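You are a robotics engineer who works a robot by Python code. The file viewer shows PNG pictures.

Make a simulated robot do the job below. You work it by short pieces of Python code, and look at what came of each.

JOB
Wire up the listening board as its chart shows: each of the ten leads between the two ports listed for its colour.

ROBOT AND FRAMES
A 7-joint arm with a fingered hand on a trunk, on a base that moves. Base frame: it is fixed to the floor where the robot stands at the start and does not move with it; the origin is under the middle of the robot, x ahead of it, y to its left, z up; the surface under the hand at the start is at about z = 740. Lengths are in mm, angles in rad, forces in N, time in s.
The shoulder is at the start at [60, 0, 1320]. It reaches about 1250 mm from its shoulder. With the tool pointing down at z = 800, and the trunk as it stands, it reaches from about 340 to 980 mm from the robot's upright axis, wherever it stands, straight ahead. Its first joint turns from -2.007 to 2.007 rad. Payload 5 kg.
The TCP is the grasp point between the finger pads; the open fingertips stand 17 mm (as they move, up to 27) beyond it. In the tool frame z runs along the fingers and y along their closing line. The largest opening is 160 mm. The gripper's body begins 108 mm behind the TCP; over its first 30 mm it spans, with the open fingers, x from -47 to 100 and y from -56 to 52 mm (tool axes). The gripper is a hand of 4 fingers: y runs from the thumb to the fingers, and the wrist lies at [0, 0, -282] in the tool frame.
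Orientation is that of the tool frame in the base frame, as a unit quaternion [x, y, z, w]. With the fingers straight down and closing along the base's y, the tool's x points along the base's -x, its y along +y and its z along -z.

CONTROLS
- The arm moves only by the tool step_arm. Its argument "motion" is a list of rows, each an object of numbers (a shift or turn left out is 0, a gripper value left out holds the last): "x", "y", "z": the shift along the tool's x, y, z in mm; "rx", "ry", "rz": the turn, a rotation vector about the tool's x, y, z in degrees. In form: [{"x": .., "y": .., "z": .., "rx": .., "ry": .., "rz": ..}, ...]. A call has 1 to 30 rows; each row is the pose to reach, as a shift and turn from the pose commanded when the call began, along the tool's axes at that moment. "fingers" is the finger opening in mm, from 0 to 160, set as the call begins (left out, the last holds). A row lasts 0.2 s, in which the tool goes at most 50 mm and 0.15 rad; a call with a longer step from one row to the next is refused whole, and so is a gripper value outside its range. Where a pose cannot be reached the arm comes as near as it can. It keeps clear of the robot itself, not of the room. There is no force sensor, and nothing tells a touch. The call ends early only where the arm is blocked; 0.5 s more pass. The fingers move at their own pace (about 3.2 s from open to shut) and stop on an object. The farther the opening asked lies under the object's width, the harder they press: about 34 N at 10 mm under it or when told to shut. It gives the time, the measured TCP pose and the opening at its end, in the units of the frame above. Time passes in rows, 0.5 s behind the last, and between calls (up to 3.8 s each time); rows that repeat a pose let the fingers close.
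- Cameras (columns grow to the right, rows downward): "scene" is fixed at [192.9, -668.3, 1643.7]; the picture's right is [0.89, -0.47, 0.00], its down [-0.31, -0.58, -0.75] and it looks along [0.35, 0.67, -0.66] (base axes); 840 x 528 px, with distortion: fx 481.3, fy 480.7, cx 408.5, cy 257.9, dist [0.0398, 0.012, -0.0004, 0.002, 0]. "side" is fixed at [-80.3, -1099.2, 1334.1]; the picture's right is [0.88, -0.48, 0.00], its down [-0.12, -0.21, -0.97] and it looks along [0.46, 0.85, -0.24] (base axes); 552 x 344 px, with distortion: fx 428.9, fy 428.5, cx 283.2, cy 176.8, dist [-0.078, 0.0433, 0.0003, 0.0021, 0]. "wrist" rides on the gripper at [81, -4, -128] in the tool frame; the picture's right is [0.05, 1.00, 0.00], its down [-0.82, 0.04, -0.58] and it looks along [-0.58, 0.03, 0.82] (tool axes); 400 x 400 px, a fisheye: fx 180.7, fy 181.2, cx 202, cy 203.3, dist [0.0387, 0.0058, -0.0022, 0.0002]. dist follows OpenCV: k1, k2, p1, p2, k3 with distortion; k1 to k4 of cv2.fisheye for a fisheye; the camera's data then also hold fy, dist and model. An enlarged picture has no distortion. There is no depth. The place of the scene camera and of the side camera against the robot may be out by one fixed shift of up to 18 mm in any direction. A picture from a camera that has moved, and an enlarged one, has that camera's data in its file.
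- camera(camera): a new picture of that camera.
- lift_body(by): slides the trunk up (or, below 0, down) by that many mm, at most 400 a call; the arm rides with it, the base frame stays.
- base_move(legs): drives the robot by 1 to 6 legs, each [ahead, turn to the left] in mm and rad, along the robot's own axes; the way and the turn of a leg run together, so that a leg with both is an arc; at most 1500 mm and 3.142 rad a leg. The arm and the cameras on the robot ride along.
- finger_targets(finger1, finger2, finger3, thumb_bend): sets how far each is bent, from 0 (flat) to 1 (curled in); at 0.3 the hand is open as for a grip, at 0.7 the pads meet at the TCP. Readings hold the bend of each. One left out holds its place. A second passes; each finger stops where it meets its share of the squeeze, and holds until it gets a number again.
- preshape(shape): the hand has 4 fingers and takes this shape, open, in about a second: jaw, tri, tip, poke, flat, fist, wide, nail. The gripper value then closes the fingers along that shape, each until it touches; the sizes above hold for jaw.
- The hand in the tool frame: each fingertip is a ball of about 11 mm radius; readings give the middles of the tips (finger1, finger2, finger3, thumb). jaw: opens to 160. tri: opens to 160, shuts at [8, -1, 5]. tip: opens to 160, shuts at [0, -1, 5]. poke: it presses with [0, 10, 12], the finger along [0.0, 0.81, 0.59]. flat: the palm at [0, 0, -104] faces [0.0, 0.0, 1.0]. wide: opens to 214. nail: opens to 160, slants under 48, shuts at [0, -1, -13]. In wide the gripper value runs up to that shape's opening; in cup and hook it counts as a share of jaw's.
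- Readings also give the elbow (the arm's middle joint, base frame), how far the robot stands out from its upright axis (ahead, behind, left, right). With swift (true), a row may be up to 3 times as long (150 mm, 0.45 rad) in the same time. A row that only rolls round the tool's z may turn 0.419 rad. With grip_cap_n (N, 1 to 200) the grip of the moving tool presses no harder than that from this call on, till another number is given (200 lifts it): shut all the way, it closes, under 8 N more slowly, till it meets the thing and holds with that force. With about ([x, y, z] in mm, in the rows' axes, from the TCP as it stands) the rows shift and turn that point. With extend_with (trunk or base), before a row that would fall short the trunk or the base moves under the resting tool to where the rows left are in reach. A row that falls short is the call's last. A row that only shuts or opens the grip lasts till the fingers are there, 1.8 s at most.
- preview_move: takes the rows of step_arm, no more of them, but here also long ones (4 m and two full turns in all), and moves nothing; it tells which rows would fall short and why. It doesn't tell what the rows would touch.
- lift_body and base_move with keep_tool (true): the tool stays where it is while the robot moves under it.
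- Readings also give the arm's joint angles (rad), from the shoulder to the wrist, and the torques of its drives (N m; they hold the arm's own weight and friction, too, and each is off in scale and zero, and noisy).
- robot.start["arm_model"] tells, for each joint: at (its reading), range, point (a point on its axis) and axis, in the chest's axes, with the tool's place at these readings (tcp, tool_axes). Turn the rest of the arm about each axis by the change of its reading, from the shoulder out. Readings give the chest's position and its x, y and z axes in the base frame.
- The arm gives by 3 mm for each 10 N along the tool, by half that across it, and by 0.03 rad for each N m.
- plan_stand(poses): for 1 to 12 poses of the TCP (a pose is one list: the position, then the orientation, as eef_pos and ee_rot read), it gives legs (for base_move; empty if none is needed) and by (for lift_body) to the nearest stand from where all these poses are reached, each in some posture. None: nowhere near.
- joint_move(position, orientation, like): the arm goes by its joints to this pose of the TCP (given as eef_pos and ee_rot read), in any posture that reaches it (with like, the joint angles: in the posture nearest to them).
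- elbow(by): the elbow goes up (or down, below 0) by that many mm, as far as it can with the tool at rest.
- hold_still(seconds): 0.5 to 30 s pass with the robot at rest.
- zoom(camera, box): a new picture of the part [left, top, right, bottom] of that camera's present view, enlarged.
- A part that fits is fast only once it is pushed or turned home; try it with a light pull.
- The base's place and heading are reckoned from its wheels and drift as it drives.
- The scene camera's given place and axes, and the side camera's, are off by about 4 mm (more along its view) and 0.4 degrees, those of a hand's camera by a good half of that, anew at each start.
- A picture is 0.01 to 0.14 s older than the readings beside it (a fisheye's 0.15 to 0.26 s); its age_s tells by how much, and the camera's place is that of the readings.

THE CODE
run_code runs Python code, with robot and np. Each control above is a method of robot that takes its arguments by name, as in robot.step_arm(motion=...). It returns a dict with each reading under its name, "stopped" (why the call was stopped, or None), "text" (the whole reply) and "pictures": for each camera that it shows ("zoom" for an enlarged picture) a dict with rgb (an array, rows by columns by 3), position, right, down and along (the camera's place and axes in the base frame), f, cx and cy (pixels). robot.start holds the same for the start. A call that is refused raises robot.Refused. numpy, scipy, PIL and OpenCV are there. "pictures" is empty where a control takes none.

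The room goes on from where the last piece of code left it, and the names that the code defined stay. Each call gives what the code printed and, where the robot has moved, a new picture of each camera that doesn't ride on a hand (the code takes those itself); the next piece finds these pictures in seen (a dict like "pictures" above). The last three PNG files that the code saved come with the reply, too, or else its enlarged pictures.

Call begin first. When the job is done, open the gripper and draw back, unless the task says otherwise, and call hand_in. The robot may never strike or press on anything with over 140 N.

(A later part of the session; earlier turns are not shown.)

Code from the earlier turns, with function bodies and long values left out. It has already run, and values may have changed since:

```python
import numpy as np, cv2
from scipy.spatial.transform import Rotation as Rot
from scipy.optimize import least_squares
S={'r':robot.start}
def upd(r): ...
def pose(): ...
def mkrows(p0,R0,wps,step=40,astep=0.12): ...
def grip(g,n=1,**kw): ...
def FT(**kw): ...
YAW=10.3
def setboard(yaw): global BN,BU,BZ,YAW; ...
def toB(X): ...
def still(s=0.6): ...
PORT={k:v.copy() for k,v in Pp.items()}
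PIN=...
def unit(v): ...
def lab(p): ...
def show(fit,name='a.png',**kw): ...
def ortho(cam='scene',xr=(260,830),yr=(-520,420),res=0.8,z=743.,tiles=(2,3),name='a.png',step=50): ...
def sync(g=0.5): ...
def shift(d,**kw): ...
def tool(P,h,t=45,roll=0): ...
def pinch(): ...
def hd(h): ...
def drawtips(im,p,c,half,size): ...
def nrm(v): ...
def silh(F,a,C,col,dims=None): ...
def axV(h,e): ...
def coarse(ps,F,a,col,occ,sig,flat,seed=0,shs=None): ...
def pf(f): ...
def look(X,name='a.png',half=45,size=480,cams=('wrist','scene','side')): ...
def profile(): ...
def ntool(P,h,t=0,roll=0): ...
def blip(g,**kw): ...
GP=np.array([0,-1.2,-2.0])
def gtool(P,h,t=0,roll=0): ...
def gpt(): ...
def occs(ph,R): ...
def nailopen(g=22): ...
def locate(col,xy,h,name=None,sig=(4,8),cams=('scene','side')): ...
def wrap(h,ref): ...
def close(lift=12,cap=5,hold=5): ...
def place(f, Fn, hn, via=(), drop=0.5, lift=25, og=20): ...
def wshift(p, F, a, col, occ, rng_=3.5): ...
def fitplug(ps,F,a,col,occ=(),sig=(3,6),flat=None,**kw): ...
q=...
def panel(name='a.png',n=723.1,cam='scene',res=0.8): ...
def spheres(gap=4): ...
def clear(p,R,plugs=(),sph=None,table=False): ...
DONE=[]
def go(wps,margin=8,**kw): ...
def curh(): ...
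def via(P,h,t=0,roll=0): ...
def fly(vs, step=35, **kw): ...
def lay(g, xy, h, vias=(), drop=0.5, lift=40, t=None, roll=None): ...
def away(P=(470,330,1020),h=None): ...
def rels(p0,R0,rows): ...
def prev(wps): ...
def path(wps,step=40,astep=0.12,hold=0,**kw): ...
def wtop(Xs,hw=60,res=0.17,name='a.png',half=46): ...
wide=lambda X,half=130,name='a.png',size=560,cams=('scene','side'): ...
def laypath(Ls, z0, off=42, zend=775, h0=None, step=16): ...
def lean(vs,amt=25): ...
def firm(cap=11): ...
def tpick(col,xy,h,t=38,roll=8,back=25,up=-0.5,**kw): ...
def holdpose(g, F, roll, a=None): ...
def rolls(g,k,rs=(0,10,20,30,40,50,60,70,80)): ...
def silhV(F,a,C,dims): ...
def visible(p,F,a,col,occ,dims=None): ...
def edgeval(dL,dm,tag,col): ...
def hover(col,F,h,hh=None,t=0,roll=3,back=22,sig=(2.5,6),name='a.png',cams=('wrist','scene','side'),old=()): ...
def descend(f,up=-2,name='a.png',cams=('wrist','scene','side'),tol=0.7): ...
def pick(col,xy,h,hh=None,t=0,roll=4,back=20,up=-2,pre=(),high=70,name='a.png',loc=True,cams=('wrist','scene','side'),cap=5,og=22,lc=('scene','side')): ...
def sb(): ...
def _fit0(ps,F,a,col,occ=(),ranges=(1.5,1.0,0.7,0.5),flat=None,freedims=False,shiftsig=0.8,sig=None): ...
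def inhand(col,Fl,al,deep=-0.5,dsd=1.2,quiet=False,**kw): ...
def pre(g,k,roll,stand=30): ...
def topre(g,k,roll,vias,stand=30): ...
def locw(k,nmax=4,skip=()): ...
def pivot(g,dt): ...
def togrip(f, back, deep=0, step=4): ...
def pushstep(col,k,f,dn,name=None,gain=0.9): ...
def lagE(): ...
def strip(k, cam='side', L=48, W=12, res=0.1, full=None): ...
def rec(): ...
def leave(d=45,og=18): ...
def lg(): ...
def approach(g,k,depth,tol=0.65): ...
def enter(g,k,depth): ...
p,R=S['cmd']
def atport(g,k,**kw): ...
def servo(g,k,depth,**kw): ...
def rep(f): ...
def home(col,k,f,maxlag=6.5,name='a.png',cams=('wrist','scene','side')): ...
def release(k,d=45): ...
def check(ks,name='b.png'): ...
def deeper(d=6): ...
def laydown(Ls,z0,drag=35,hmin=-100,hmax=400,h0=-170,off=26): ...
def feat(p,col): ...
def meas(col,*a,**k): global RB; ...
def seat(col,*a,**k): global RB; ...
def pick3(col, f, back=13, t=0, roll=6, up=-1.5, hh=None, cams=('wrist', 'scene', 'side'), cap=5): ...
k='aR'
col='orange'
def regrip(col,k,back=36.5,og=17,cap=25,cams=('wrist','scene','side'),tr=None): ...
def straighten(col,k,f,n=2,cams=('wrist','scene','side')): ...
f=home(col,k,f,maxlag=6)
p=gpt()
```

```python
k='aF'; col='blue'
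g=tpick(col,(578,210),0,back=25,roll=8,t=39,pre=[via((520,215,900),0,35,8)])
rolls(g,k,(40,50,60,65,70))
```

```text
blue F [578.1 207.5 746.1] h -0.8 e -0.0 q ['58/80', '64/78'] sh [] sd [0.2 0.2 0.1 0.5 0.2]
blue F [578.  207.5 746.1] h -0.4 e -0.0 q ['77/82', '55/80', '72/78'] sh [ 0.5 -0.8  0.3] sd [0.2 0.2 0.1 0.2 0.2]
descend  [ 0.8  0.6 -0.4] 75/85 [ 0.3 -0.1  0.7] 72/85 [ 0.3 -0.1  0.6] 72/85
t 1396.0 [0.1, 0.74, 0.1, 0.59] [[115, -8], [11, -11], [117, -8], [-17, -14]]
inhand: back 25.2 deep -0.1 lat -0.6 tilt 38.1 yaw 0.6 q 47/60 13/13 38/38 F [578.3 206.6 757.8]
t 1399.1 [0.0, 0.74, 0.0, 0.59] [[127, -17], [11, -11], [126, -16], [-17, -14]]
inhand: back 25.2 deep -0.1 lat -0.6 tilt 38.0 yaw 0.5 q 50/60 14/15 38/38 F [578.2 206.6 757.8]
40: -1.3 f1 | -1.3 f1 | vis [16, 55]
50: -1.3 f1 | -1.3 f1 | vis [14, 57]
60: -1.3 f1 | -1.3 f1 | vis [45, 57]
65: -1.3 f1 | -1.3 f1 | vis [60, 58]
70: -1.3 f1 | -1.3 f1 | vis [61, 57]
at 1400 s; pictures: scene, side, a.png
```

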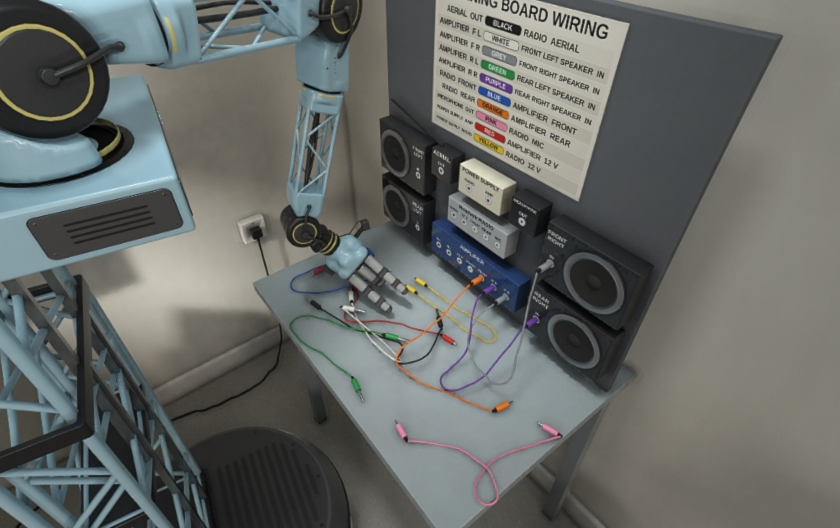

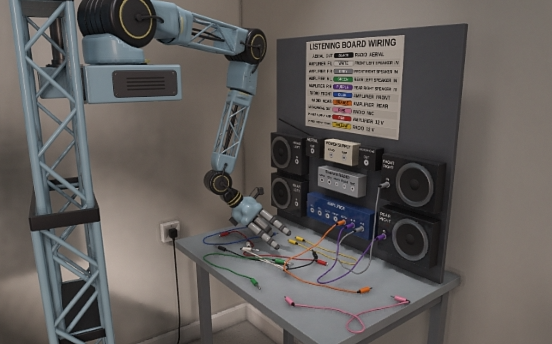

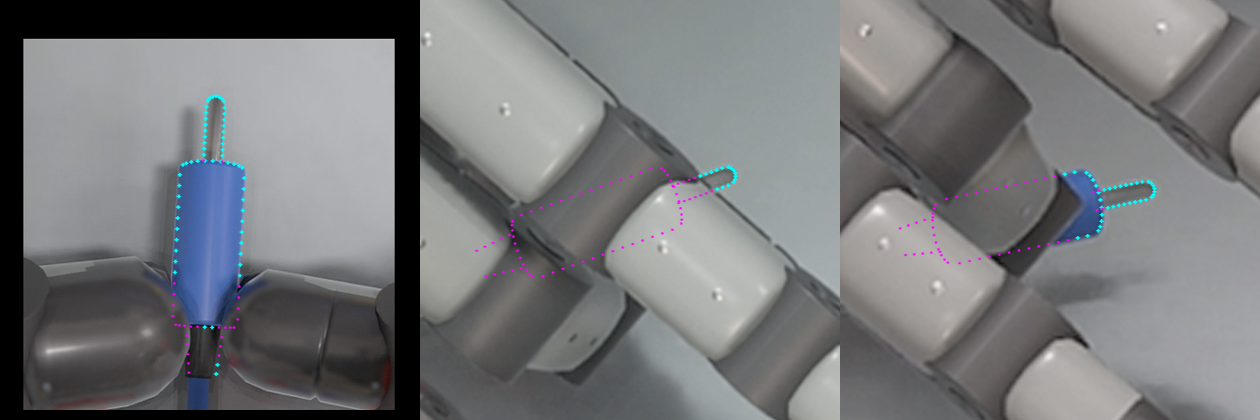

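```python
T=g['tilt']
topre(g,k,68,[via((545,207,800),0,T,25),via((520,190,870),YAW,T,62),via((520,150,930),YAW,T,68),via((580,45,880),YAW,T,68)],stand=22)
print(S['r']['elbow'],S['r']['joint angles'])
g=atport(g,k,sig=(1.5,5))
```

```text
[442.1, 309.2, 1380.2] [-0.7, 1.674, -0.213, 1.679, 1.302, -1.098, 0.508]
tip [-21.6  -2.4  -0.5] front [-35.6  -2.4  -0.4] dir u 0.3 z -0.4 | back 25.6 deep -0.8 lat -0.5 tilt 37.5 yaw 0.0 q 43/58 35/59 33/51 ['aF', 'a12', 'aRL', 'rR', 0.03]
at 1408 s; pictures: scene, side, a.png
```

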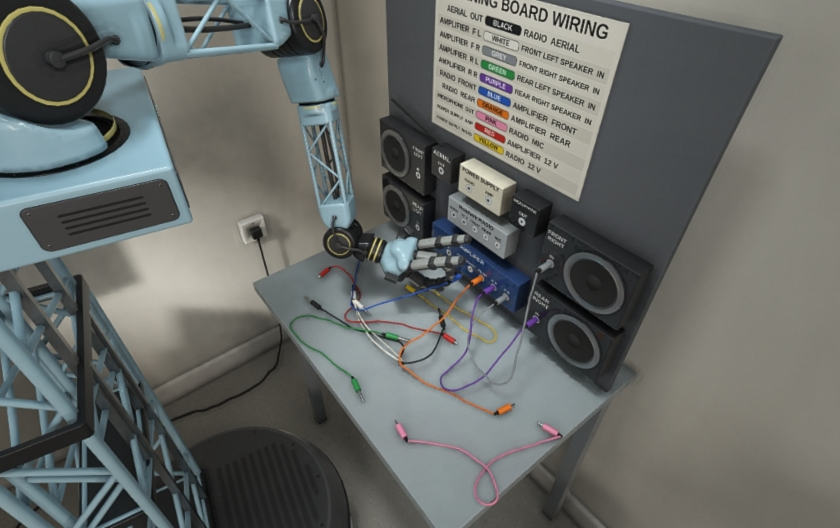

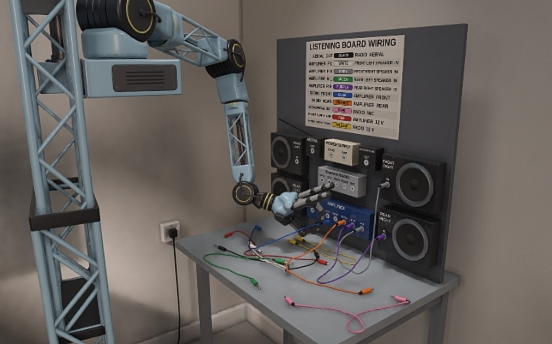

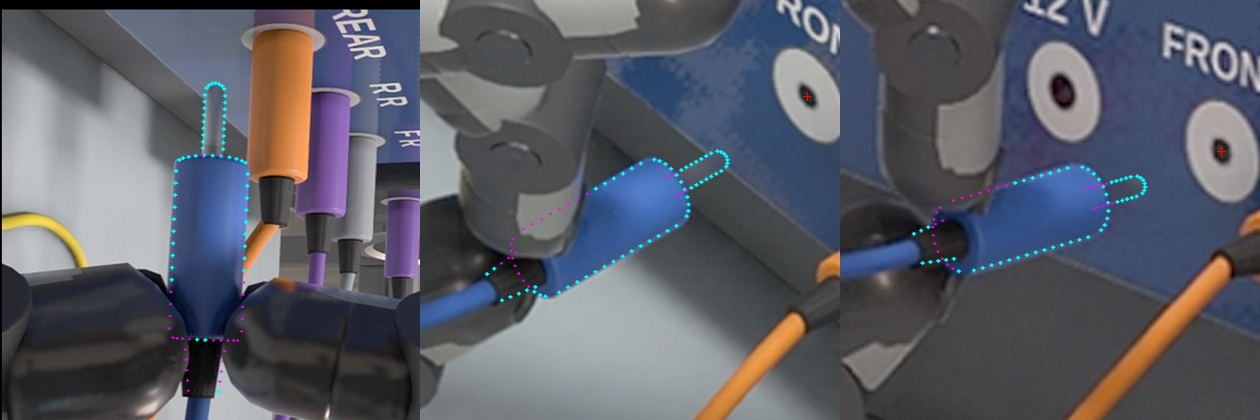

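```python
wide((490,190,760),half=150,size=700)
```

```text
at 1408 s; pictures: a.png
```

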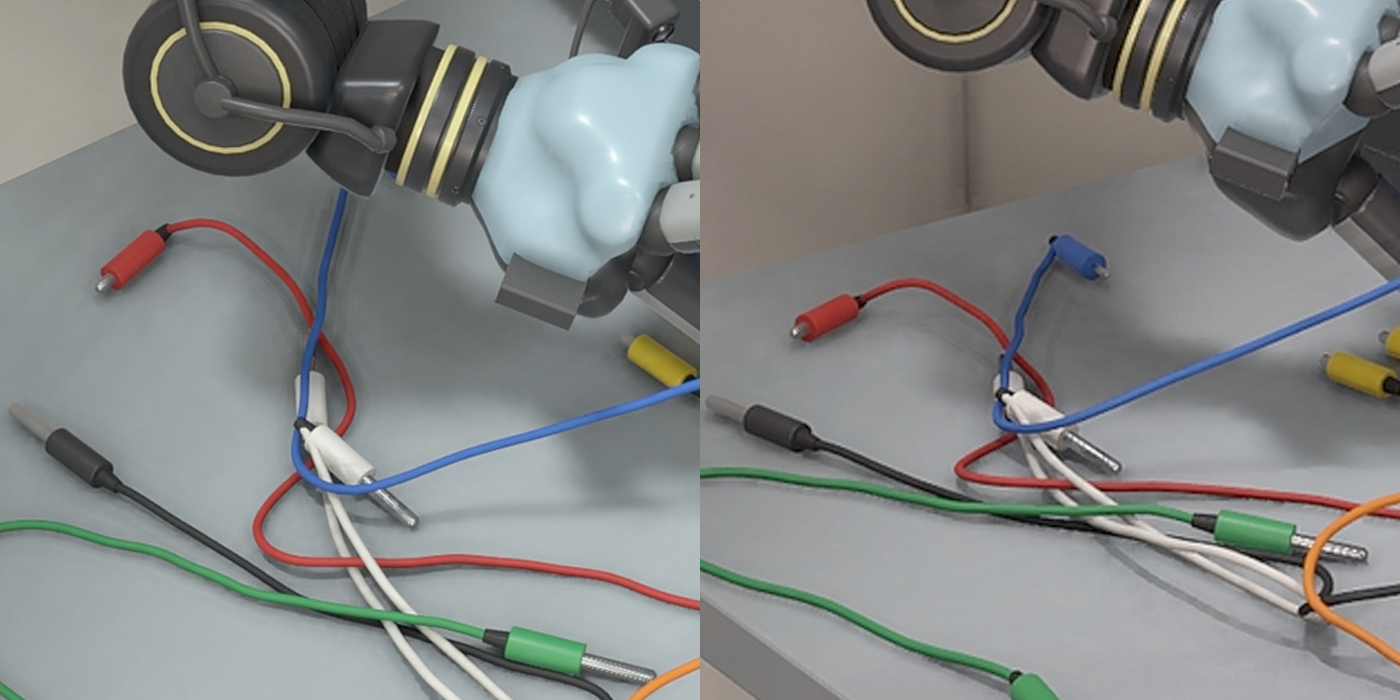

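```python
def stage1(g,k,gapT,tol=0.5,cams=('wrist','scene','side')):
    col=g['col']; lp=PIN[col][1]; d0=10 if lp>20 else 4.5
    g=approach(g,k,d0,tol=tol if lp<20 else 0.7)
    assert g['tb'][0]>min(d0-2.6,6),'did not enter'
    grip(0,2,grip_cap_n=30); FT(finger1=0,finger3=0); still(); f=seat(col,k,name=None,cams=cams); b0=f['Fb'][0]-f['G'][0]
    for i in range(5):
        gap=-f['Fb'][0]; c=clear(*f['hand'],DONE)[0]; dn=min(3,gap-gapT,c-1)
        if dn<0.7 or (lg()-S['l0'])[0]<-3.6 or f['Fb'][0]-f['G'][0]<b0-1.5: break
        shift(BN*dn,step=2); still(); f=seat(col,k,name='a.png',cams=cams); rep(f)
    return f
f=stage1(g,k,5.5)
```

```text
tip [-3.9  1.1 -1.4] front [-17.9   1.   -1.4] dir u 0.5 z -0.3 | back 25.5 deep -0.9 lat -0.5 tilt 37.3 yaw 0.1 q 43/58 36/62 27/58 ['a12', 'aRL', 'rF', 0.03]
tip [-2.3  0.2 -0.1] front [-16.3   0.2  -0.2] dir u 0.1 z 0.4 | back 25.6 deep -0.9 lat -0.5 tilt 37.3 yaw -0.0 q 46/58 34/61 26/56 ['a12', 'aRL', 'rF', 0.04]
lag [-1.7 -0.3  2.1]
tip [ 3.8  0.3 -0. ] front [-10.2   0.    0.4] dir u 1.2 z -2.0 | back 25.4 deep -1.2 lat -0.5 tilt 37.1 yaw -2.6 q 31/44 26/46 21/47 ['a12', 'aRL', 'rF', 0.06]
seat: gap0 9.8 front [-9.9  0.1  0.2] dir 0.5 -0.9 44/44 28/49 13/45 grip [-35.3   1.1   2.2]
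seat: gap0 8.5 front [-8.8 -0.   0.4] dir 0.2 -0.7 42/44 24/48 23/43 grip [-34.1   0.5   2.1]
   back 25.3 lag [-2.9 -0.3  1. ] dT [ 0.  -3.  -0.1 -1.3 -0.6 -0.4  0.1]
seat: gap0 5.0 front [-5.2  0.3 -0.1] dir 1.7 -1.3 38/39 25/41 7/41 grip [-30.4   0.3   1.9]
   back 25.2 lag [-2.2 -0.8  2.9] dT [ 0.2 -3.4 -1.5 -1.7 -0.4 -0.9  0.1]
at 1418 s; pictures: scene, side, a.png
```

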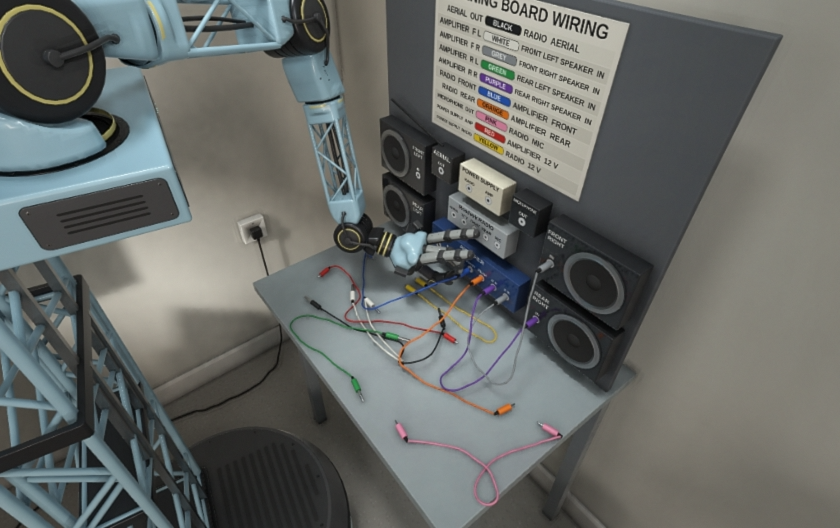

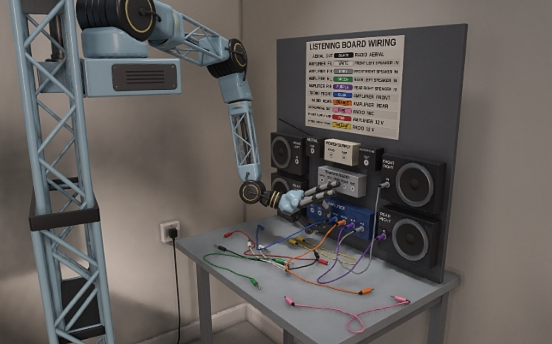

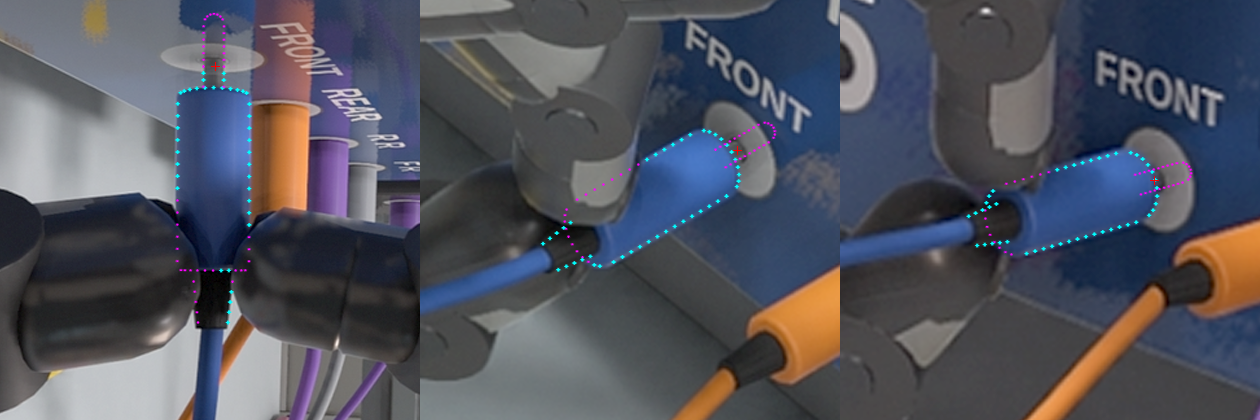

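```python
def regrip(col,k,back=36.5,og=17,cap=25,cams=('wrist','scene','side'),tr=None,upo=1.3):
    l=lg()-S['l0']
    if l[0]<-1.5: shift(BN*(l[0]+1.2),step=2)
    grip(0,1,grip_cap_n=4); grip(og,1,grip_cap_n=200); still(); f=seat(col,k,name=None,cams=cams); gap0=-f['Fb'][0]
    for i in range(3):
        ph,R=f['hand']; ax=unit(f['a']+2*BN); z=R.apply([0,0,-1]); upv=unit(z-BN*(z@BN))
        Tg=PORT[k]+BN*f['Fb'][0]-ax*back-R.apply([0,-0.4,0])+upv*upo; d=Tg-(ph+R.apply(GP))
        if i and np.abs(d).max()<0.8: break
        if i==0:
            t,r=S['tr'] if tr is None else tr; t=max(t,38); S['tr']=(t,r); path([gtool(gpt()+d,YAW,t,r)],step=3,astep=0.03)
        else: shift(d*0.8,step=4)
        still(); f=seat(col,k,name=None,cams=cams)
        if abs(-f['Fb'][0]-gap0)>2.5: show(f,'a.png',size=420); raise RuntimeError('plug moved')
    S['l0']=lg(); S['T0']=np.array(S['r']['joint torques'])
    grip(0,2,grip_cap_n=6); grip(0,1,grip_cap_n=cap); FT(finger1=0,finger3=0); still(); f=seat(col,k,name='a.png',cams=cams); rep(f); return f
def stage2(col,k,cams=('wrist','scene','side'),maxlag=6.3,**kw):
    f=regrip(col,k,cams=cams,**kw); assert 34<f['Fb'][0]-f['G'][0]<39.5
    f=straighten(col,k,f,cams=cams); return home(col,k,f,maxlag=maxlag,cams=cams)
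f=stage2(col,k)
```

```text
seat: gap0 4.8 front [-5.7 -0.2 -0. ] dir -0.1 1.6 43/55 23/46 30/52 grip [-30.6   0.2   2.6]
seat: gap0 6.2 front [-6.3 -0.5  0.2] dir 0.4 1.8 43/66 36/47 24/53 grip [-42.7   0.5   1.1]
seat: gap0 5.8 front [-6.  -0.3 -0.1] dir 0.7 2.6 34/49 32/48 25/45 grip [-42.4   0.7   0.5]
   back 36.4 lag [ 0.3  0.3 -0. ] dT [-0.2 -0.2 -2.  -0.4 -0.2 -0.5  0. ]
seat: gap0 5.8 front [-5.9 -0.2 -0. ] dir 0.2 1.6 33/46 32/48 27/46 grip [-42.4   1.3   1.3]
seat: gap0 5.2 front [-5.7  0.3  0.1] dir 0.1 0.3 39/40 31/44 21/46 grip [-42.2   2.1   2.4]
seat: gap0 5.8 front [-5.5 -0.1  0.1] dir 0.4 1.4 34/45 30/44 26/47 grip [-42.1   1.8   1.9]
   back 36.7 lag [-3.   0.3 -1.1] dT [-0.6 -3.1 -3.5 -3.  -0.8 -0.8 -0. ]
seat: gap0 4.2 front [-4.3  0.   0.2] dir -0.2 1.1 33/39 34/46 25/48 grip [-40.9   2.4   2.2]
   back 36.6 lag [-4.5  0.8 -1.2] dT [-0.3 -4.3 -4.9 -3.6 -1.5 -1.3  0. ]
seat: gap0 1.2 front [-1.5 -0.   0.1] dir -0.3 1.5 27/37 32/46 25/46 grip [-38.    2.1   1.7]
   back 36.5 lag [-3.8  0.2 -0.7] dT [ 0.1 -4.  -4.4 -3.5 -1.3 -1.3  0. ]
seat: gap0 1.0 front [-0.2  0.1  0.2] dir -0.1 1.4 17/26 20/35 13/35 grip [-36.4   1.5   1.6]
   back 36.2 lag [-3.6  0.7 -1.1] dT [-1.5 -5.4 -3.6 -5.1 -1.6 -1.3  0. ]
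seat: gap0 1.0 front [-0.1  0.4  0.1] dir 0.2 0.9 23/26 17/35 14/35 grip [-36.3   1.5   1.7]
   back 36.2 lag [-5.7  0.7 -0.8] dT [-1.1 -7.8 -5.9 -7.2 -2.4 -1.8 -0. ]
seat: gap0 1.0 front [0.  0.2 0.1] dir 0.4 1.1 25/30 19/35 14/35 grip [-37.    1.2   1.4]
   back 37.0 lag [-8.6  0.  -0.7] dT [ -0.7 -10.1  -7.3 -10.1  -3.4  -2.2  -0.1]
at 1437 s; pictures: scene, side, a.png, b.png
```

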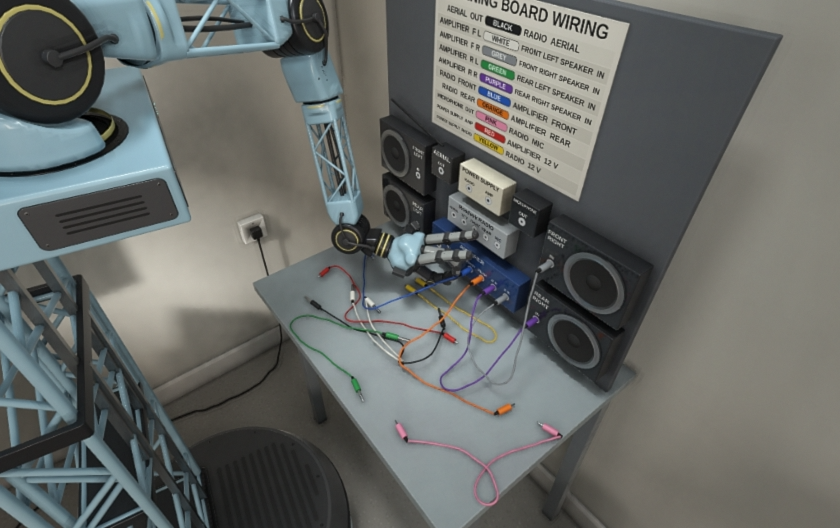

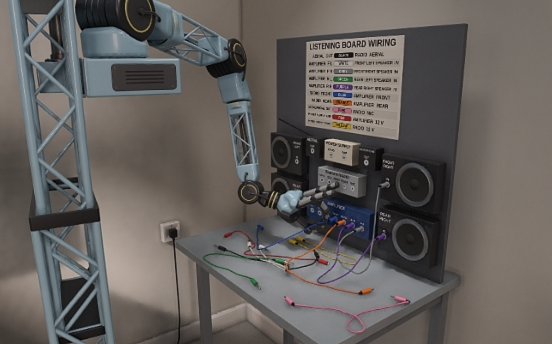

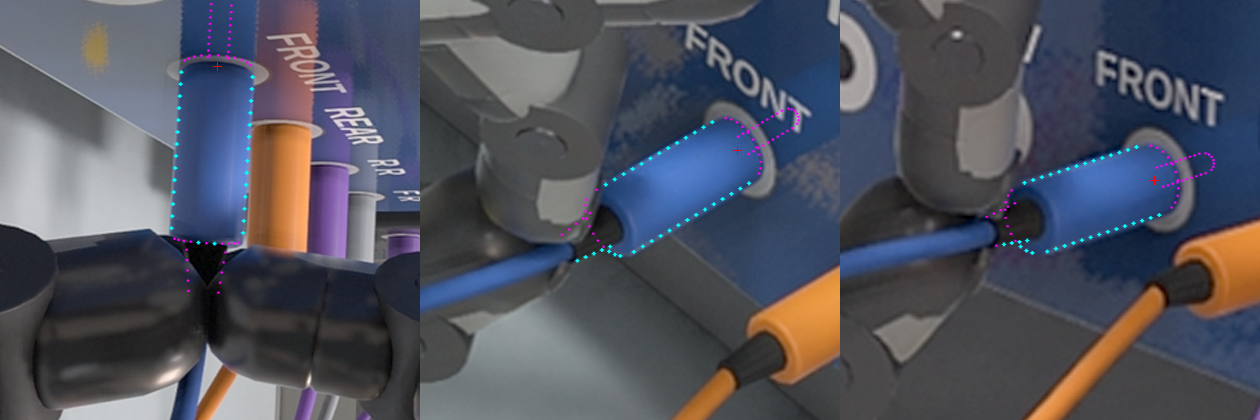

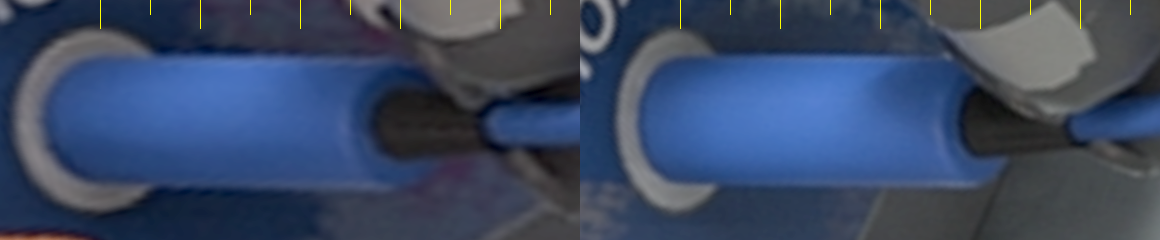

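```python
def leave(d=45,og=18):
    grip(og,1,grip_cap_n=200); FT(finger1=0,finger3=0); p,R=S['cmd']; z=R.apply([0,0,1]); v=unit(-z+BN*(z@BN))
    shift(v*18-BN*6,step=6); p,R=S['cmd']
    go([(p+v*25-BN*10+BZ*15,R),(p+v*35-BN*25+BZ*85,R)],step=12,margin=4)
release(k); p=gpt(); fly([via(p+[-60,20,40],YAW,25,50),via((450,330,1020),0,10,0)],step=30); still(); sync(1)
check(DONE[-2:]); ortho(name='a.png'); print(S['r']['elbow'])
```

```text
[434.9, 197.2, 1735.9]
at 1450 s; pictures: scene, side, b.png, a.png
```

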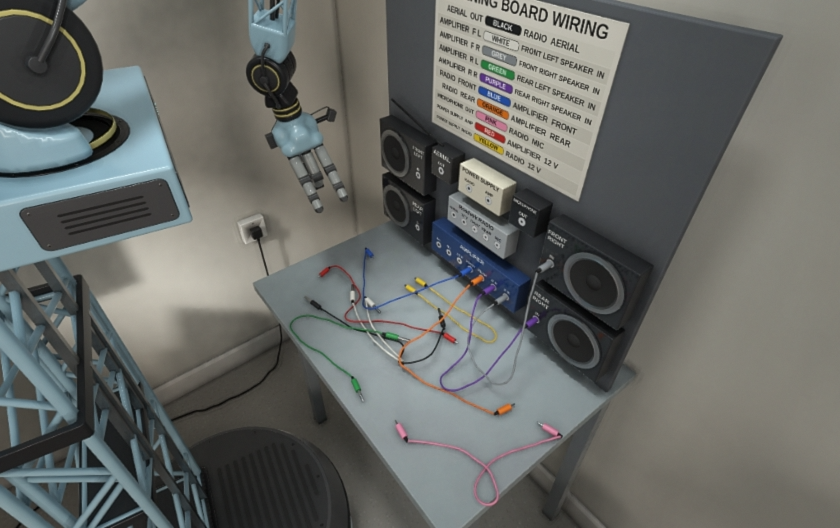

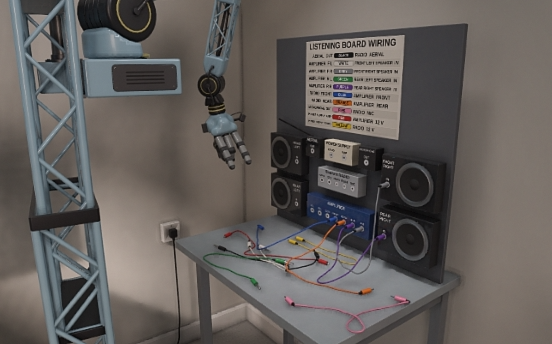

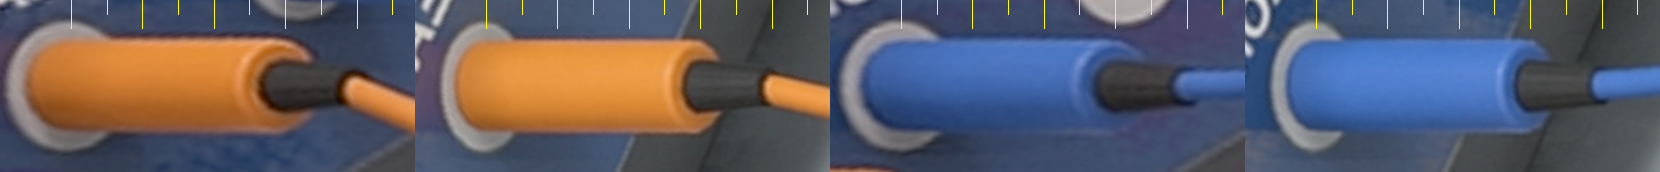

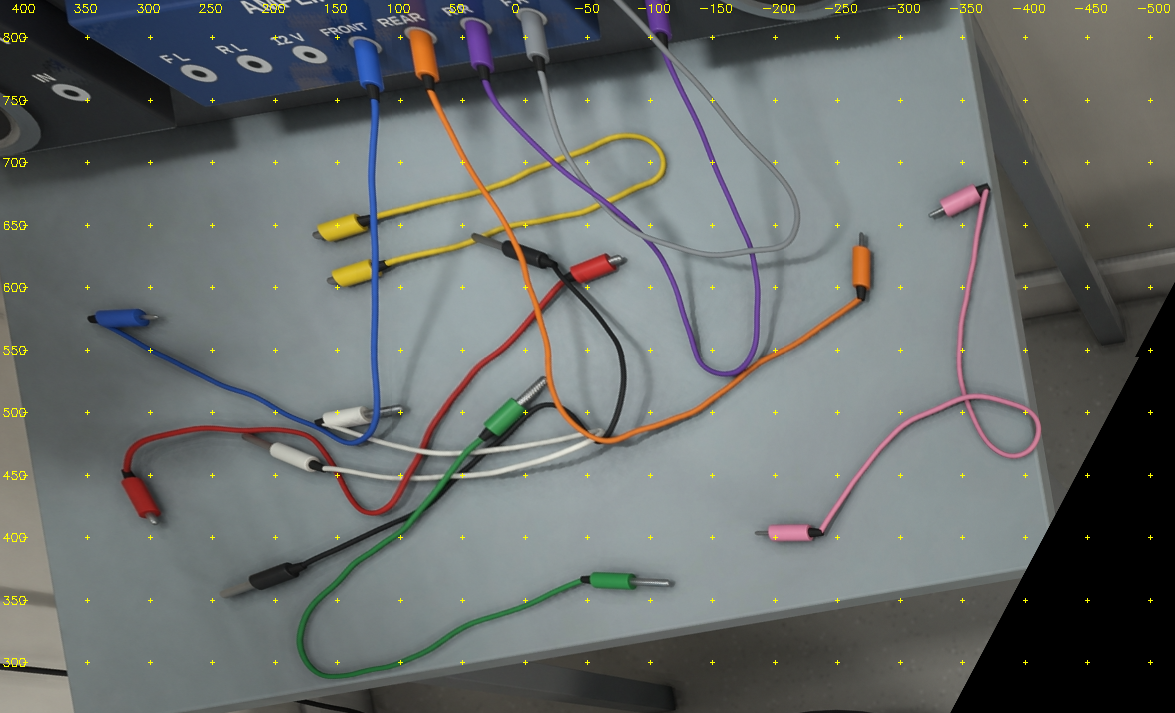

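```python
k='rMic'; col='pink'
g=tpick(col,(404,-199),90,back=25,roll=9,t=39,pre=[via((480,0,1000),30,10,4),via((430,-200,900),90,35,8)],cams=('wrist',))
rolls(g,k,(40,50,60,65,70,75,80))
```

```text
pink F [ 403.4 -199.4  746. ] h 90.6 e -0.0 q ['63/78', '58/70'] sh [] sd [0.1 0.2 0.1 0.3 0.2]
pink F [ 403.4 -199.3  746. ] h 90.6 e -0.0 q ['73/78', '66/78', '55/70'] sh [-0.5  1.   0.3] sd [0.1 0.2 0.1 0.2 0.2]
descend  [0.1 0.5 1. ] 75/84 [0.  0.3 1.6] 74/84 [0.  0.2 1.7] 76/84
t 1466.6 [0.07, 0.74, 0.09, 0.58] [[120, -10], [11, -11], [116, -9], [-18, -14]]
inhand: back 25.6 deep -0.7 lat -0.6 tilt 39.9 yaw 0.1 q 41/56 F [ 402.9 -199.   756.2]
t 1469.7 [0.0, 0.74, 0.08, 0.59] [[126, -16], [11, -11], [116, -6], [-17, -14]]
inhand: back 25.6 deep -0.7 lat -0.7 tilt 40.2 yaw 0.3 q 49/56 F [ 402.9 -199.   756.1]
40: 0.8 f1 | 0.8 f1 | vis [10, 56]
50: 0.8 f1 | 0.8 f1 | vis [20, 57]
60: 0.8 f1 | 0.8 f1 | vis [41, 57]
65: 0.8 f1 | 0.8 f1 | vis [58, 60]
70: 2.0 f1 | 2.0 f1 | vis [59, 59]
75: 5.2 f1 | 5.2 f1 | vis [59, 60]
80: 0.8 f1 | 0.8 f1 | vis [60, 59]
at 1470 s; pictures: scene, side, a.png
```

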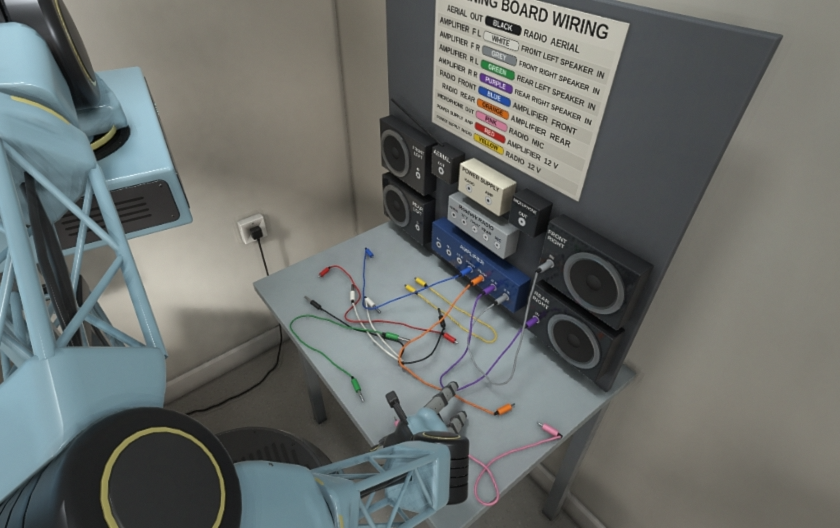

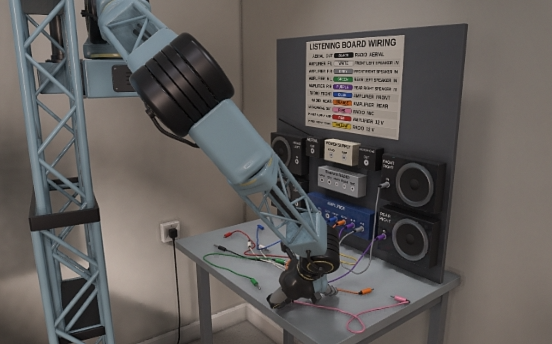

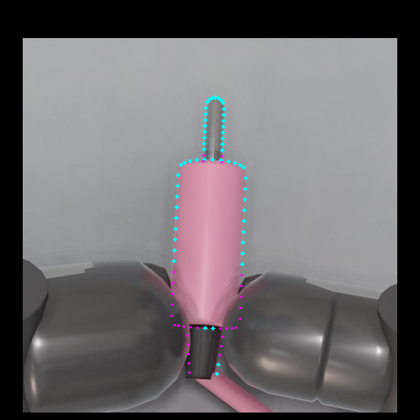

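```python
T=g['tilt']
fly([via((440,-215,795),70,T,15),via((510,-205,860),30,T,50),via((550,-140,930),YAW,T,73)],step=20)
upd(robot.elbow(by=150)); print(S['r']['elbow'],S['r']['joint angles'])
topre(g,k,73,[via((580,-80,965),YAW,T,73)],stand=22)
print(S['r']['elbow'],S['r']['joint angles'])
g=atport(g,k,sig=(1.5,5))
```

```text
Traceback (most recent call last):
  File "code166", line 2, in <module>
    fly([via((440,-215,795),70,T,15),via((510,-205,860),30,T,50),via((550,-140,930),YAW,T,73)],step=20)
    ~~~^^^^^^^^^^^^^^^^^^^^^^^^^^^^^^^^^^^^^^^^^^^^^^^^^^^^^^^^^^^^^^^^^^^^^^^^^^^^^^^^^^^^^^^^^^^^^^^^
  File "code37", line 45, in fly
    r=go(wps,step=step,**kw); S['h']=h0; S['tr']=(t0,r0); return r
  File "code37", line 31, in go
    if not t.startswith('every'): raise RuntimeError(t)
                                  ^^^^^^^^^^^^^^^^^^^^^
RuntimeError: would fall short: row 4 (row 4: the arm would meet the robot's body; short by 78.0 mm and 0.419 rad; another posture of the arm reaches the last pose; with extend_with the robot looks for a place from which the rows are in reach)
at 1470 s; pictures: scene, side
```

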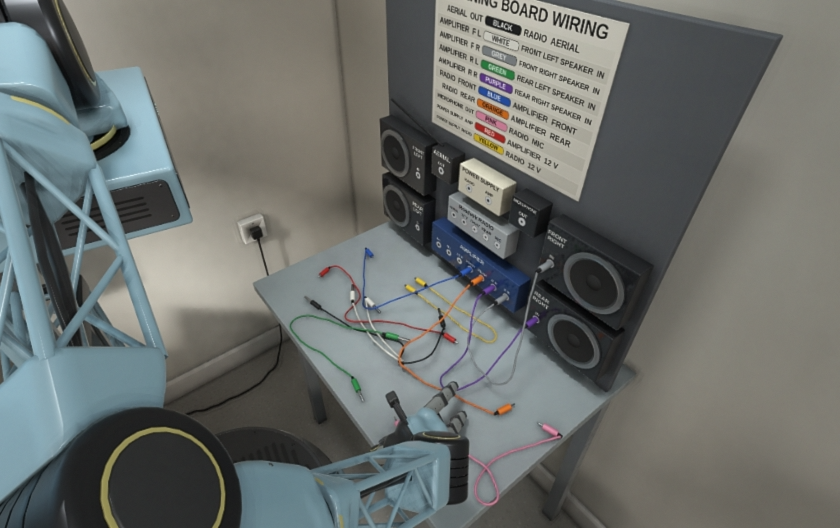

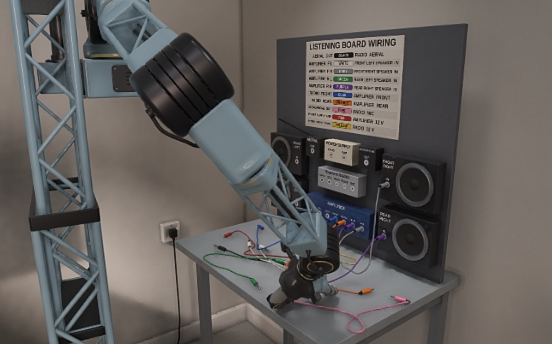

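```python
print(S['r']['elbow'],S['r']['joint angles'])
fly([via((450,-215,790),65,T,15)],step=15)
r=upd(robot.elbow(by=400)); print(r['elbow'],r['joint angles'])
fly([via((520,-205,850),30,T,45)],step=20)
r=upd(robot.elbow(by=400)); print(r['elbow'],r['joint angles'])
print(prev([gtool((550,-140,930),YAW,T,73),pre(g,k,73,60),pre(g,k,73,-14)]))
```

```text
[77.7, -477.6, 1320.9] [1.592, 1.812, 0.689, 1.66, -0.937, 0.66, -0.548]
[198.3, -478.3, 1425.3] [1.319, 1.58, 0.34, 1.85, 1.215, 0.309, -2.166]
[455.5, -303.1, 1414.0] [0.66, 1.599, 0.026, 2.119, 2.752, 1.515, -2.845]
would fall short: row 1, 2, 3, 4 (row 1: joint 5, 7 at its end (1 is at the shoulder); short by 28.0 mm and 0.175 rad; another posture of the arm reaches the last pose; with extend_with the robot looks for a place from which the rows are in reach)
at 1480 s; pictures: scene, side
```

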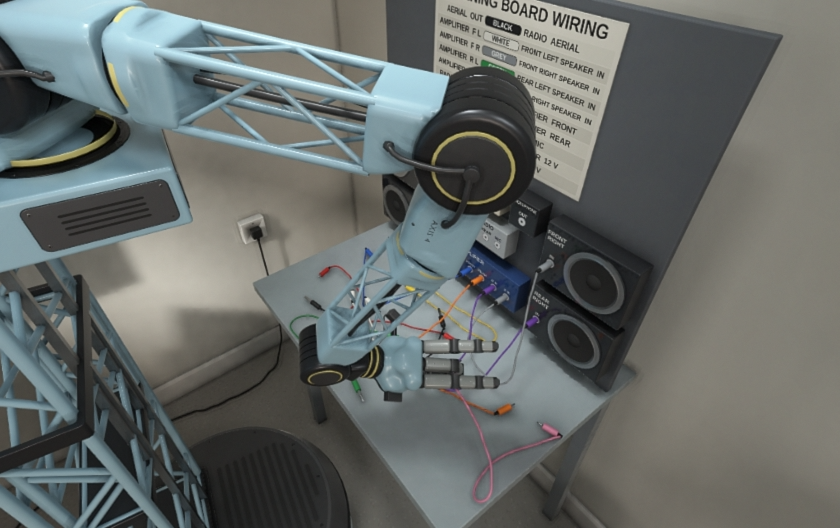

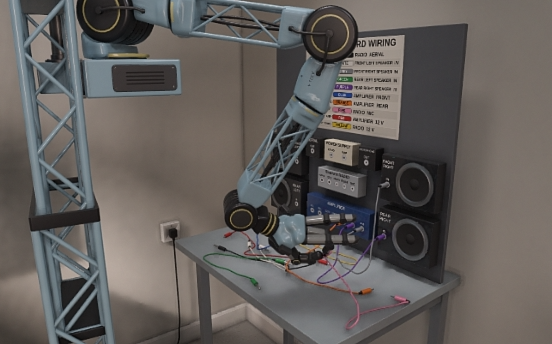

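```python
AM=robot.start['arm_model']; Q0=np.array(AM['at']); AP=np.array(AM['point']); AA=np.array(AM['axis'])
def fk(q):
    R=Rot.identity(); t=np.zeros(3)
    for i in range(7):
        Ri=Rot.from_rotvec(unit(AA[i])*(q[i]-Q0[i])); t=t+R.apply(AP[i]-Ri.apply(AP[i])); R=R*Ri
    C=Rot.from_matrix(np.array(S['r']['chest_axes']).T); c=np.array(S['r']['chest_position'])
    return c+C.apply(t+R.apply(AM['tcp'])), C*R*Rot.from_matrix(np.array(AM['tool_axes']).T)
print([kk for kk in S['r']])
q=np.array(S['r']['joint angles']); p,R=fk(q); print(p,S['r']['eef_pos'],np.degrees((R.inv()*pose()[1]).magnitude()))
def ikw(q,G,h,q5,q6):
    def rs(x):
        qq=np.array([x[0],x[1],x[2],x[3],q5,q6,x[4]]); p,R=fk(qq); y=R.apply([0,1,0]); hh=np.degrees(np.arctan2(y[1],y[0]))+90
        return np.r_[(p+R.apply(GP)-G),((hh-h+180)%360-180),(x[2]-q[2])*30]
    x=least_squares(rs,q[[0,1,2,3,6]]).x; return np.array([x[0],x[1],x[2],x[3],q5,q6,x[4]])
def flipplan(G,h,q5f=0.2):
    q=np.array(S['r']['joint angles']); G0=gpt(); h0=curh(); seq=[(q[4],v) for v in np.linspace(q[5],0.22,7)[1:]]; n1=len(seq)
    seq+=[(v,0.22) for v in np.linspace(q[4],q5f,12)[1:]]+[(q5f,v) for v in np.linspace(0.22,-0.5,7)[1:]]; out=[]
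    for i,(a,b) in enumerate(seq):
        s=min(1,(i+1)/n1); q=ikw(q,G0+(np.array(G)-G0)*s,h0+(h-h0)*s,a,b); out.append((q,fk(q)))
    return out
pl=flipplan((520,-215,850),15)
for q,(p,R) in pl[::2]: print(np.round(q,2),p,np.round(R.apply([0,0,1]),2),'%.0f %s'%clear(p,R,DONE,table=True))
print(prev([x[1] for x in pl]))
```

```text
['stopped', 'text', 't', 'eef_pos', 'ee_rot', 'finger_gap', 'shape', 'bend', 'fingertips', 'joint angles', 'joint torques', 'elbow', 'out of reach, approached as far as the arm can', 'trunk travel left (down, up)', 'robot x, y, heading', 'stands out', 'chest position', 'chest axes', 'pictures']
Traceback (most recent call last):
  File "code168", line 9, in <module>
    q=np.array(S['r']['joint angles']); p,R=fk(q); print(p,S['r']['eef_pos'],np.degrees((R.inv()*pose()[1]).magnitude()))
                                            ~~^^^
  File "code168", line 6, in fk
    C=Rot.from_matrix(np.array(S['r']['chest_axes']).T); c=np.array(S['r']['chest_position'])
                               ~~~~~~^^^^^^^^^^^^^^
KeyError: 'chest_axes'
at 1480 s; pictures: none, as the robot has not moved
```

```python
def fk(q):
    R=Rot.identity(); t=np.zeros(3)
    for i in range(7):
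        Ri=Rot.from_rotvec(unit(AA[i])*(q[i]-Q0[i])); t=t+R.apply(AP[i]-Ri.apply(AP[i])); R=R*Ri
    C=Rot.from_matrix(np.array(S['r']['chest axes']).T); c=np.array(S['r']['chest position'])
    return c+C.apply(t+R.apply(AM['tcp'])), C*R*Rot.from_matrix(np.array(AM['tool_axes']).T)
q=np.array(S['r']['joint angles']); p,R=fk(q); print(p,S['r']['eef_pos'],np.degrees((R.inv()*pose()[1]).magnitude()))
def ikw(q,G,h,q5,q6):
    def rs(x):
        qq=np.array([x[0],x[1],x[2],x[3],q5,q6,x[4]]); p,R=fk(qq); y=R.apply([0,1,0]); hh=np.degrees(np.arctan2(y[1],y[0]))+90
        return np.r_[(p+R.apply(GP)-G),((hh-h+180)%360-180),(x[2]-q[2])*30]
    x=least_squares(rs,q[[0,1,2,3,6]]).x; return np.array([x[0],x[1],x[2],x[3],q5,q6,x[4]])
def flipplan(G,h,q5f=0.2):
    q=np.array(S['r']['joint angles']); G0=gpt(); h0=curh(); seq=[(q[4],v) for v in np.linspace(q[5],0.22,7)[1:]]; n1=len(seq)
    seq+=[(v,0.22) for v in np.linspace(q[4],q5f,12)[1:]]+[(q5f,v) for v in np.linspace(0.22,-0.5,7)[1:]]; out=[]
    for i,(a,b) in enumerate(seq):
        s=min(1,(i+1)/n1); q=ikw(q,G0+(np.array(G)-G0)*s,h0+(h-h0)*s,a,b); out.append((q,fk(q)))
    return out
pl=flipplan((520,-215,840),15)
for q,(p,R) in pl[::2]: print(np.round(q,2).tolist(),p,np.round(R.apply([0,0,1]),2).tolist(),'%.0f %s'%clear(p,R,DONE,table=True))
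print(prev([x[1] for x in pl]))
```

```text
[ 523.5 -205.5  853.5] [524.1, -205.1, 852.8] 0.0478765829338572
[0.66, 1.52, 0.03, 2.14, 2.75, 1.3, -2.66] [ 522.  -207.7  847.7] [0.74, -0.09, -0.66] 86 thumb
[0.63, 1.37, 0.03, 2.13, 2.75, 0.87, -2.32] [ 521.5 -211.1  843.6] [0.53, 0.0, -0.85] 97 thumb
[0.56, 1.29, 0.03, 2.05, 2.75, 0.44, -2.07] [ 520.9 -214.4  839.8] [0.28, 0.05, -0.96] 100 thumb
[0.55, 1.27, 0.03, 1.97, 2.52, 0.22, -1.75] [ 520.6 -216.   838. ] [0.14, 0.09, -0.99] 92 f3
[0.58, 1.28, 0.03, 1.94, 2.06, 0.22, -1.32] [ 520.6 -215.8  837.9] [0.14, 0.17, -0.98] 82 f3
[0.6, 1.28, 0.03, 1.9, 1.59, 0.22, -0.86] [ 520.5 -215.7  837.8] [0.1, 0.22, -0.97] 74 f3
[0.58, 1.29, 0.03, 1.86, 1.13, 0.22, -0.38] [ 520.4 -215.6  837.8] [0.04, 0.24, -0.97] 72 f3
[0.55, 1.28, 0.03, 1.83, 0.66, 0.22, 0.11] [ 520.2 -215.7  837.8] [-0.04, 0.21, -0.98] 76 f3
[0.5, 1.28, 0.03, 1.81, 0.2, 0.22, 0.61] [ 520.1 -215.9  837.8] [-0.12, 0.14, -0.98] 80 f1
[0.47, 1.27, 0.03, 1.92, 0.2, -0.02, 0.64] [ 520.3 -216.1  838. ] [-0.01, 0.03, -1.0] 93 cam
[0.45, 1.27, 0.03, 2.0, 0.2, -0.26, 0.67] [ 520.5 -216.3  838.1] [0.1, -0.08, -0.99] 98 thumb
[0.42, 1.29, 0.03, 2.07, 0.2, -0.5, 0.68] [ 520.7 -216.5  838.4] [0.22, -0.17, -0.96] 94 thumb
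every row is in reach
at 1480 s; pictures: scene, side
```

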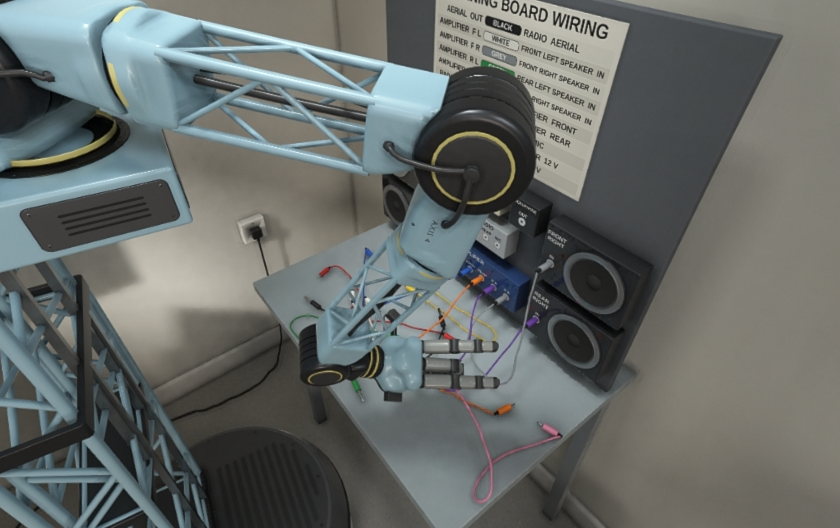

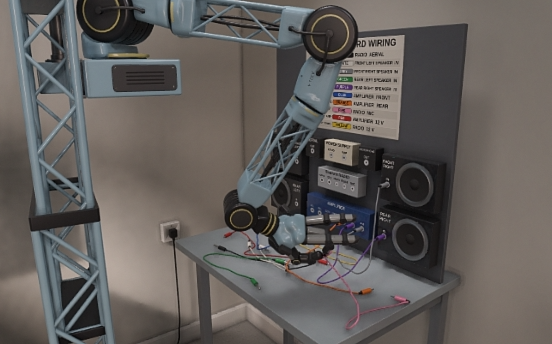

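```python
def settr():
    R=S['cmd'][1]; h=curh(); z=Rot.from_euler('z',-h,degrees=True).apply(R.apply([0,0,1])); S['tr']=(np.degrees(np.arcsin(z[0])),np.degrees(np.arctan2(-z[1],-z[2]))); S['h']=h
for a,b in ((0,6),(6,12),(12,17),(17,23)):
    path([x[1] for x in pl[a:b]],step=10,astep=0.05); print(S['r']['joint angles'],S['r']['elbow'],np.round(pl[b-1][0],2).tolist())
settr(); print(S['tr'],S['h'])
print(prev([gtool((550,-140,930),YAW,T,73),pre(g,k,73,60),pre(g,k,73,-14)]))
```

```text
[0.468, 1.257, -0.021, 1.993, 2.611, 0.243, -1.78] [493.5, -219.6, 1583.8] [0.52, 1.27, 0.03, 1.98, 2.75, 0.22, -1.96]
[0.84, 1.316, 0.291, 1.887, 2.344, -0.082, -1.77] [397.1, -354.5, 1557.4] [0.59, 1.28, 0.03, 1.88, 1.36, 0.22, -0.63]
[0.7, 1.302, 0.255, 1.819, 2.363, -0.29, -1.677] [442.4, -308.8, 1562.7] [0.5, 1.28, 0.03, 1.81, 0.2, 0.22, 0.61]
[-0.086, 1.386, -0.44, 2.075, 2.681, 0.578, -1.388] [560.0, 24.0, 1525.2] [0.42, 1.29, 0.03, 2.07, 0.2, -0.5, 0.68]
(np.float64(9.461868758793154), np.float64(13.085851929335545)) 15.0
would fall short: row 1, 2, 3, 4 (row 1: the arm would meet the robot's body; short by 28.0 mm and 0.262 rad; another posture of the arm reaches the last pose; with extend_with the robot looks for a place from which the rows are in reach)
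at 1492 s; pictures: scene, side
```

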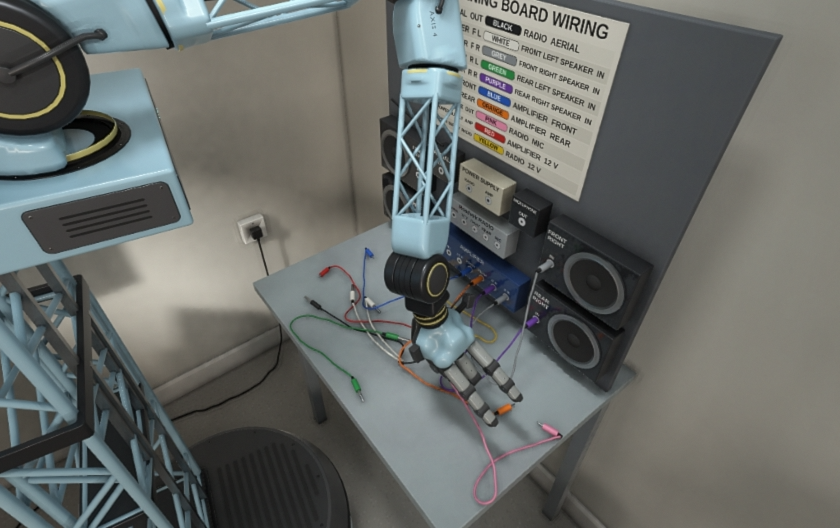

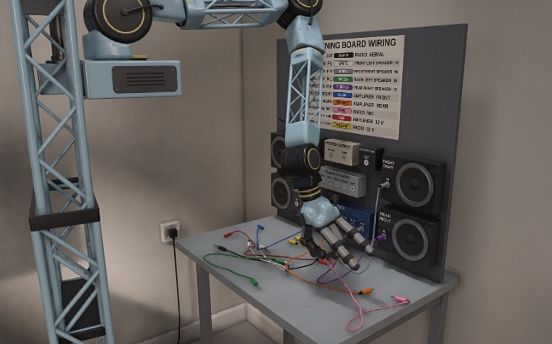

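```python
G=(455,-215,845)
def tryseq(seq):
    w=[gtool(G,15,t,r) for t,r in seq]+[gtool((520,-190,870),YAW,30,60),gtool((550,-140,930),YAW,T,73),pre(g,k,73,60),pre(g,k,73,-14)]
    rows=mkrows(*S['cmd'],w,20,0.1); return min(clear(p,R,DONE,table=True) for p,R in rows[:-8]),prev(w)[:110]
for seq in ([(-7,-8),(-22,-5),(-25,20),(-12,42),(10,52)],[(-7,-8),(-30,-5),(-32,25),(-15,48),(10,55)],[(-10,0),(-20,15),(-10,40),(10,52)],[(-15,5),(-15,30),(0,50)]):
    print(seq,tryseq(seq))
```

```text
[(-7, -8), (-22, -5), (-25, 20), (-12, 42), (10, 52)] ((np.float64(73.4907732688556), 'thumb'), 'every row is in reach')
[(-7, -8), (-30, -5), (-32, 25), (-15, 48), (10, 55)] ((np.float64(58.68866117971885), 'wrist'), 'every row is in reach')
[(-10, 0), (-20, 15), (-10, 40), (10, 52)] ((np.float64(73.4907732688556), 'thumb'), 'every row is in reach')
[(-15, 5), (-15, 30), (0, 50)] ((np.float64(74.91183035381732), 'thumb'), 'every row is in reach')
at 1492 s; pictures: scene, side
```

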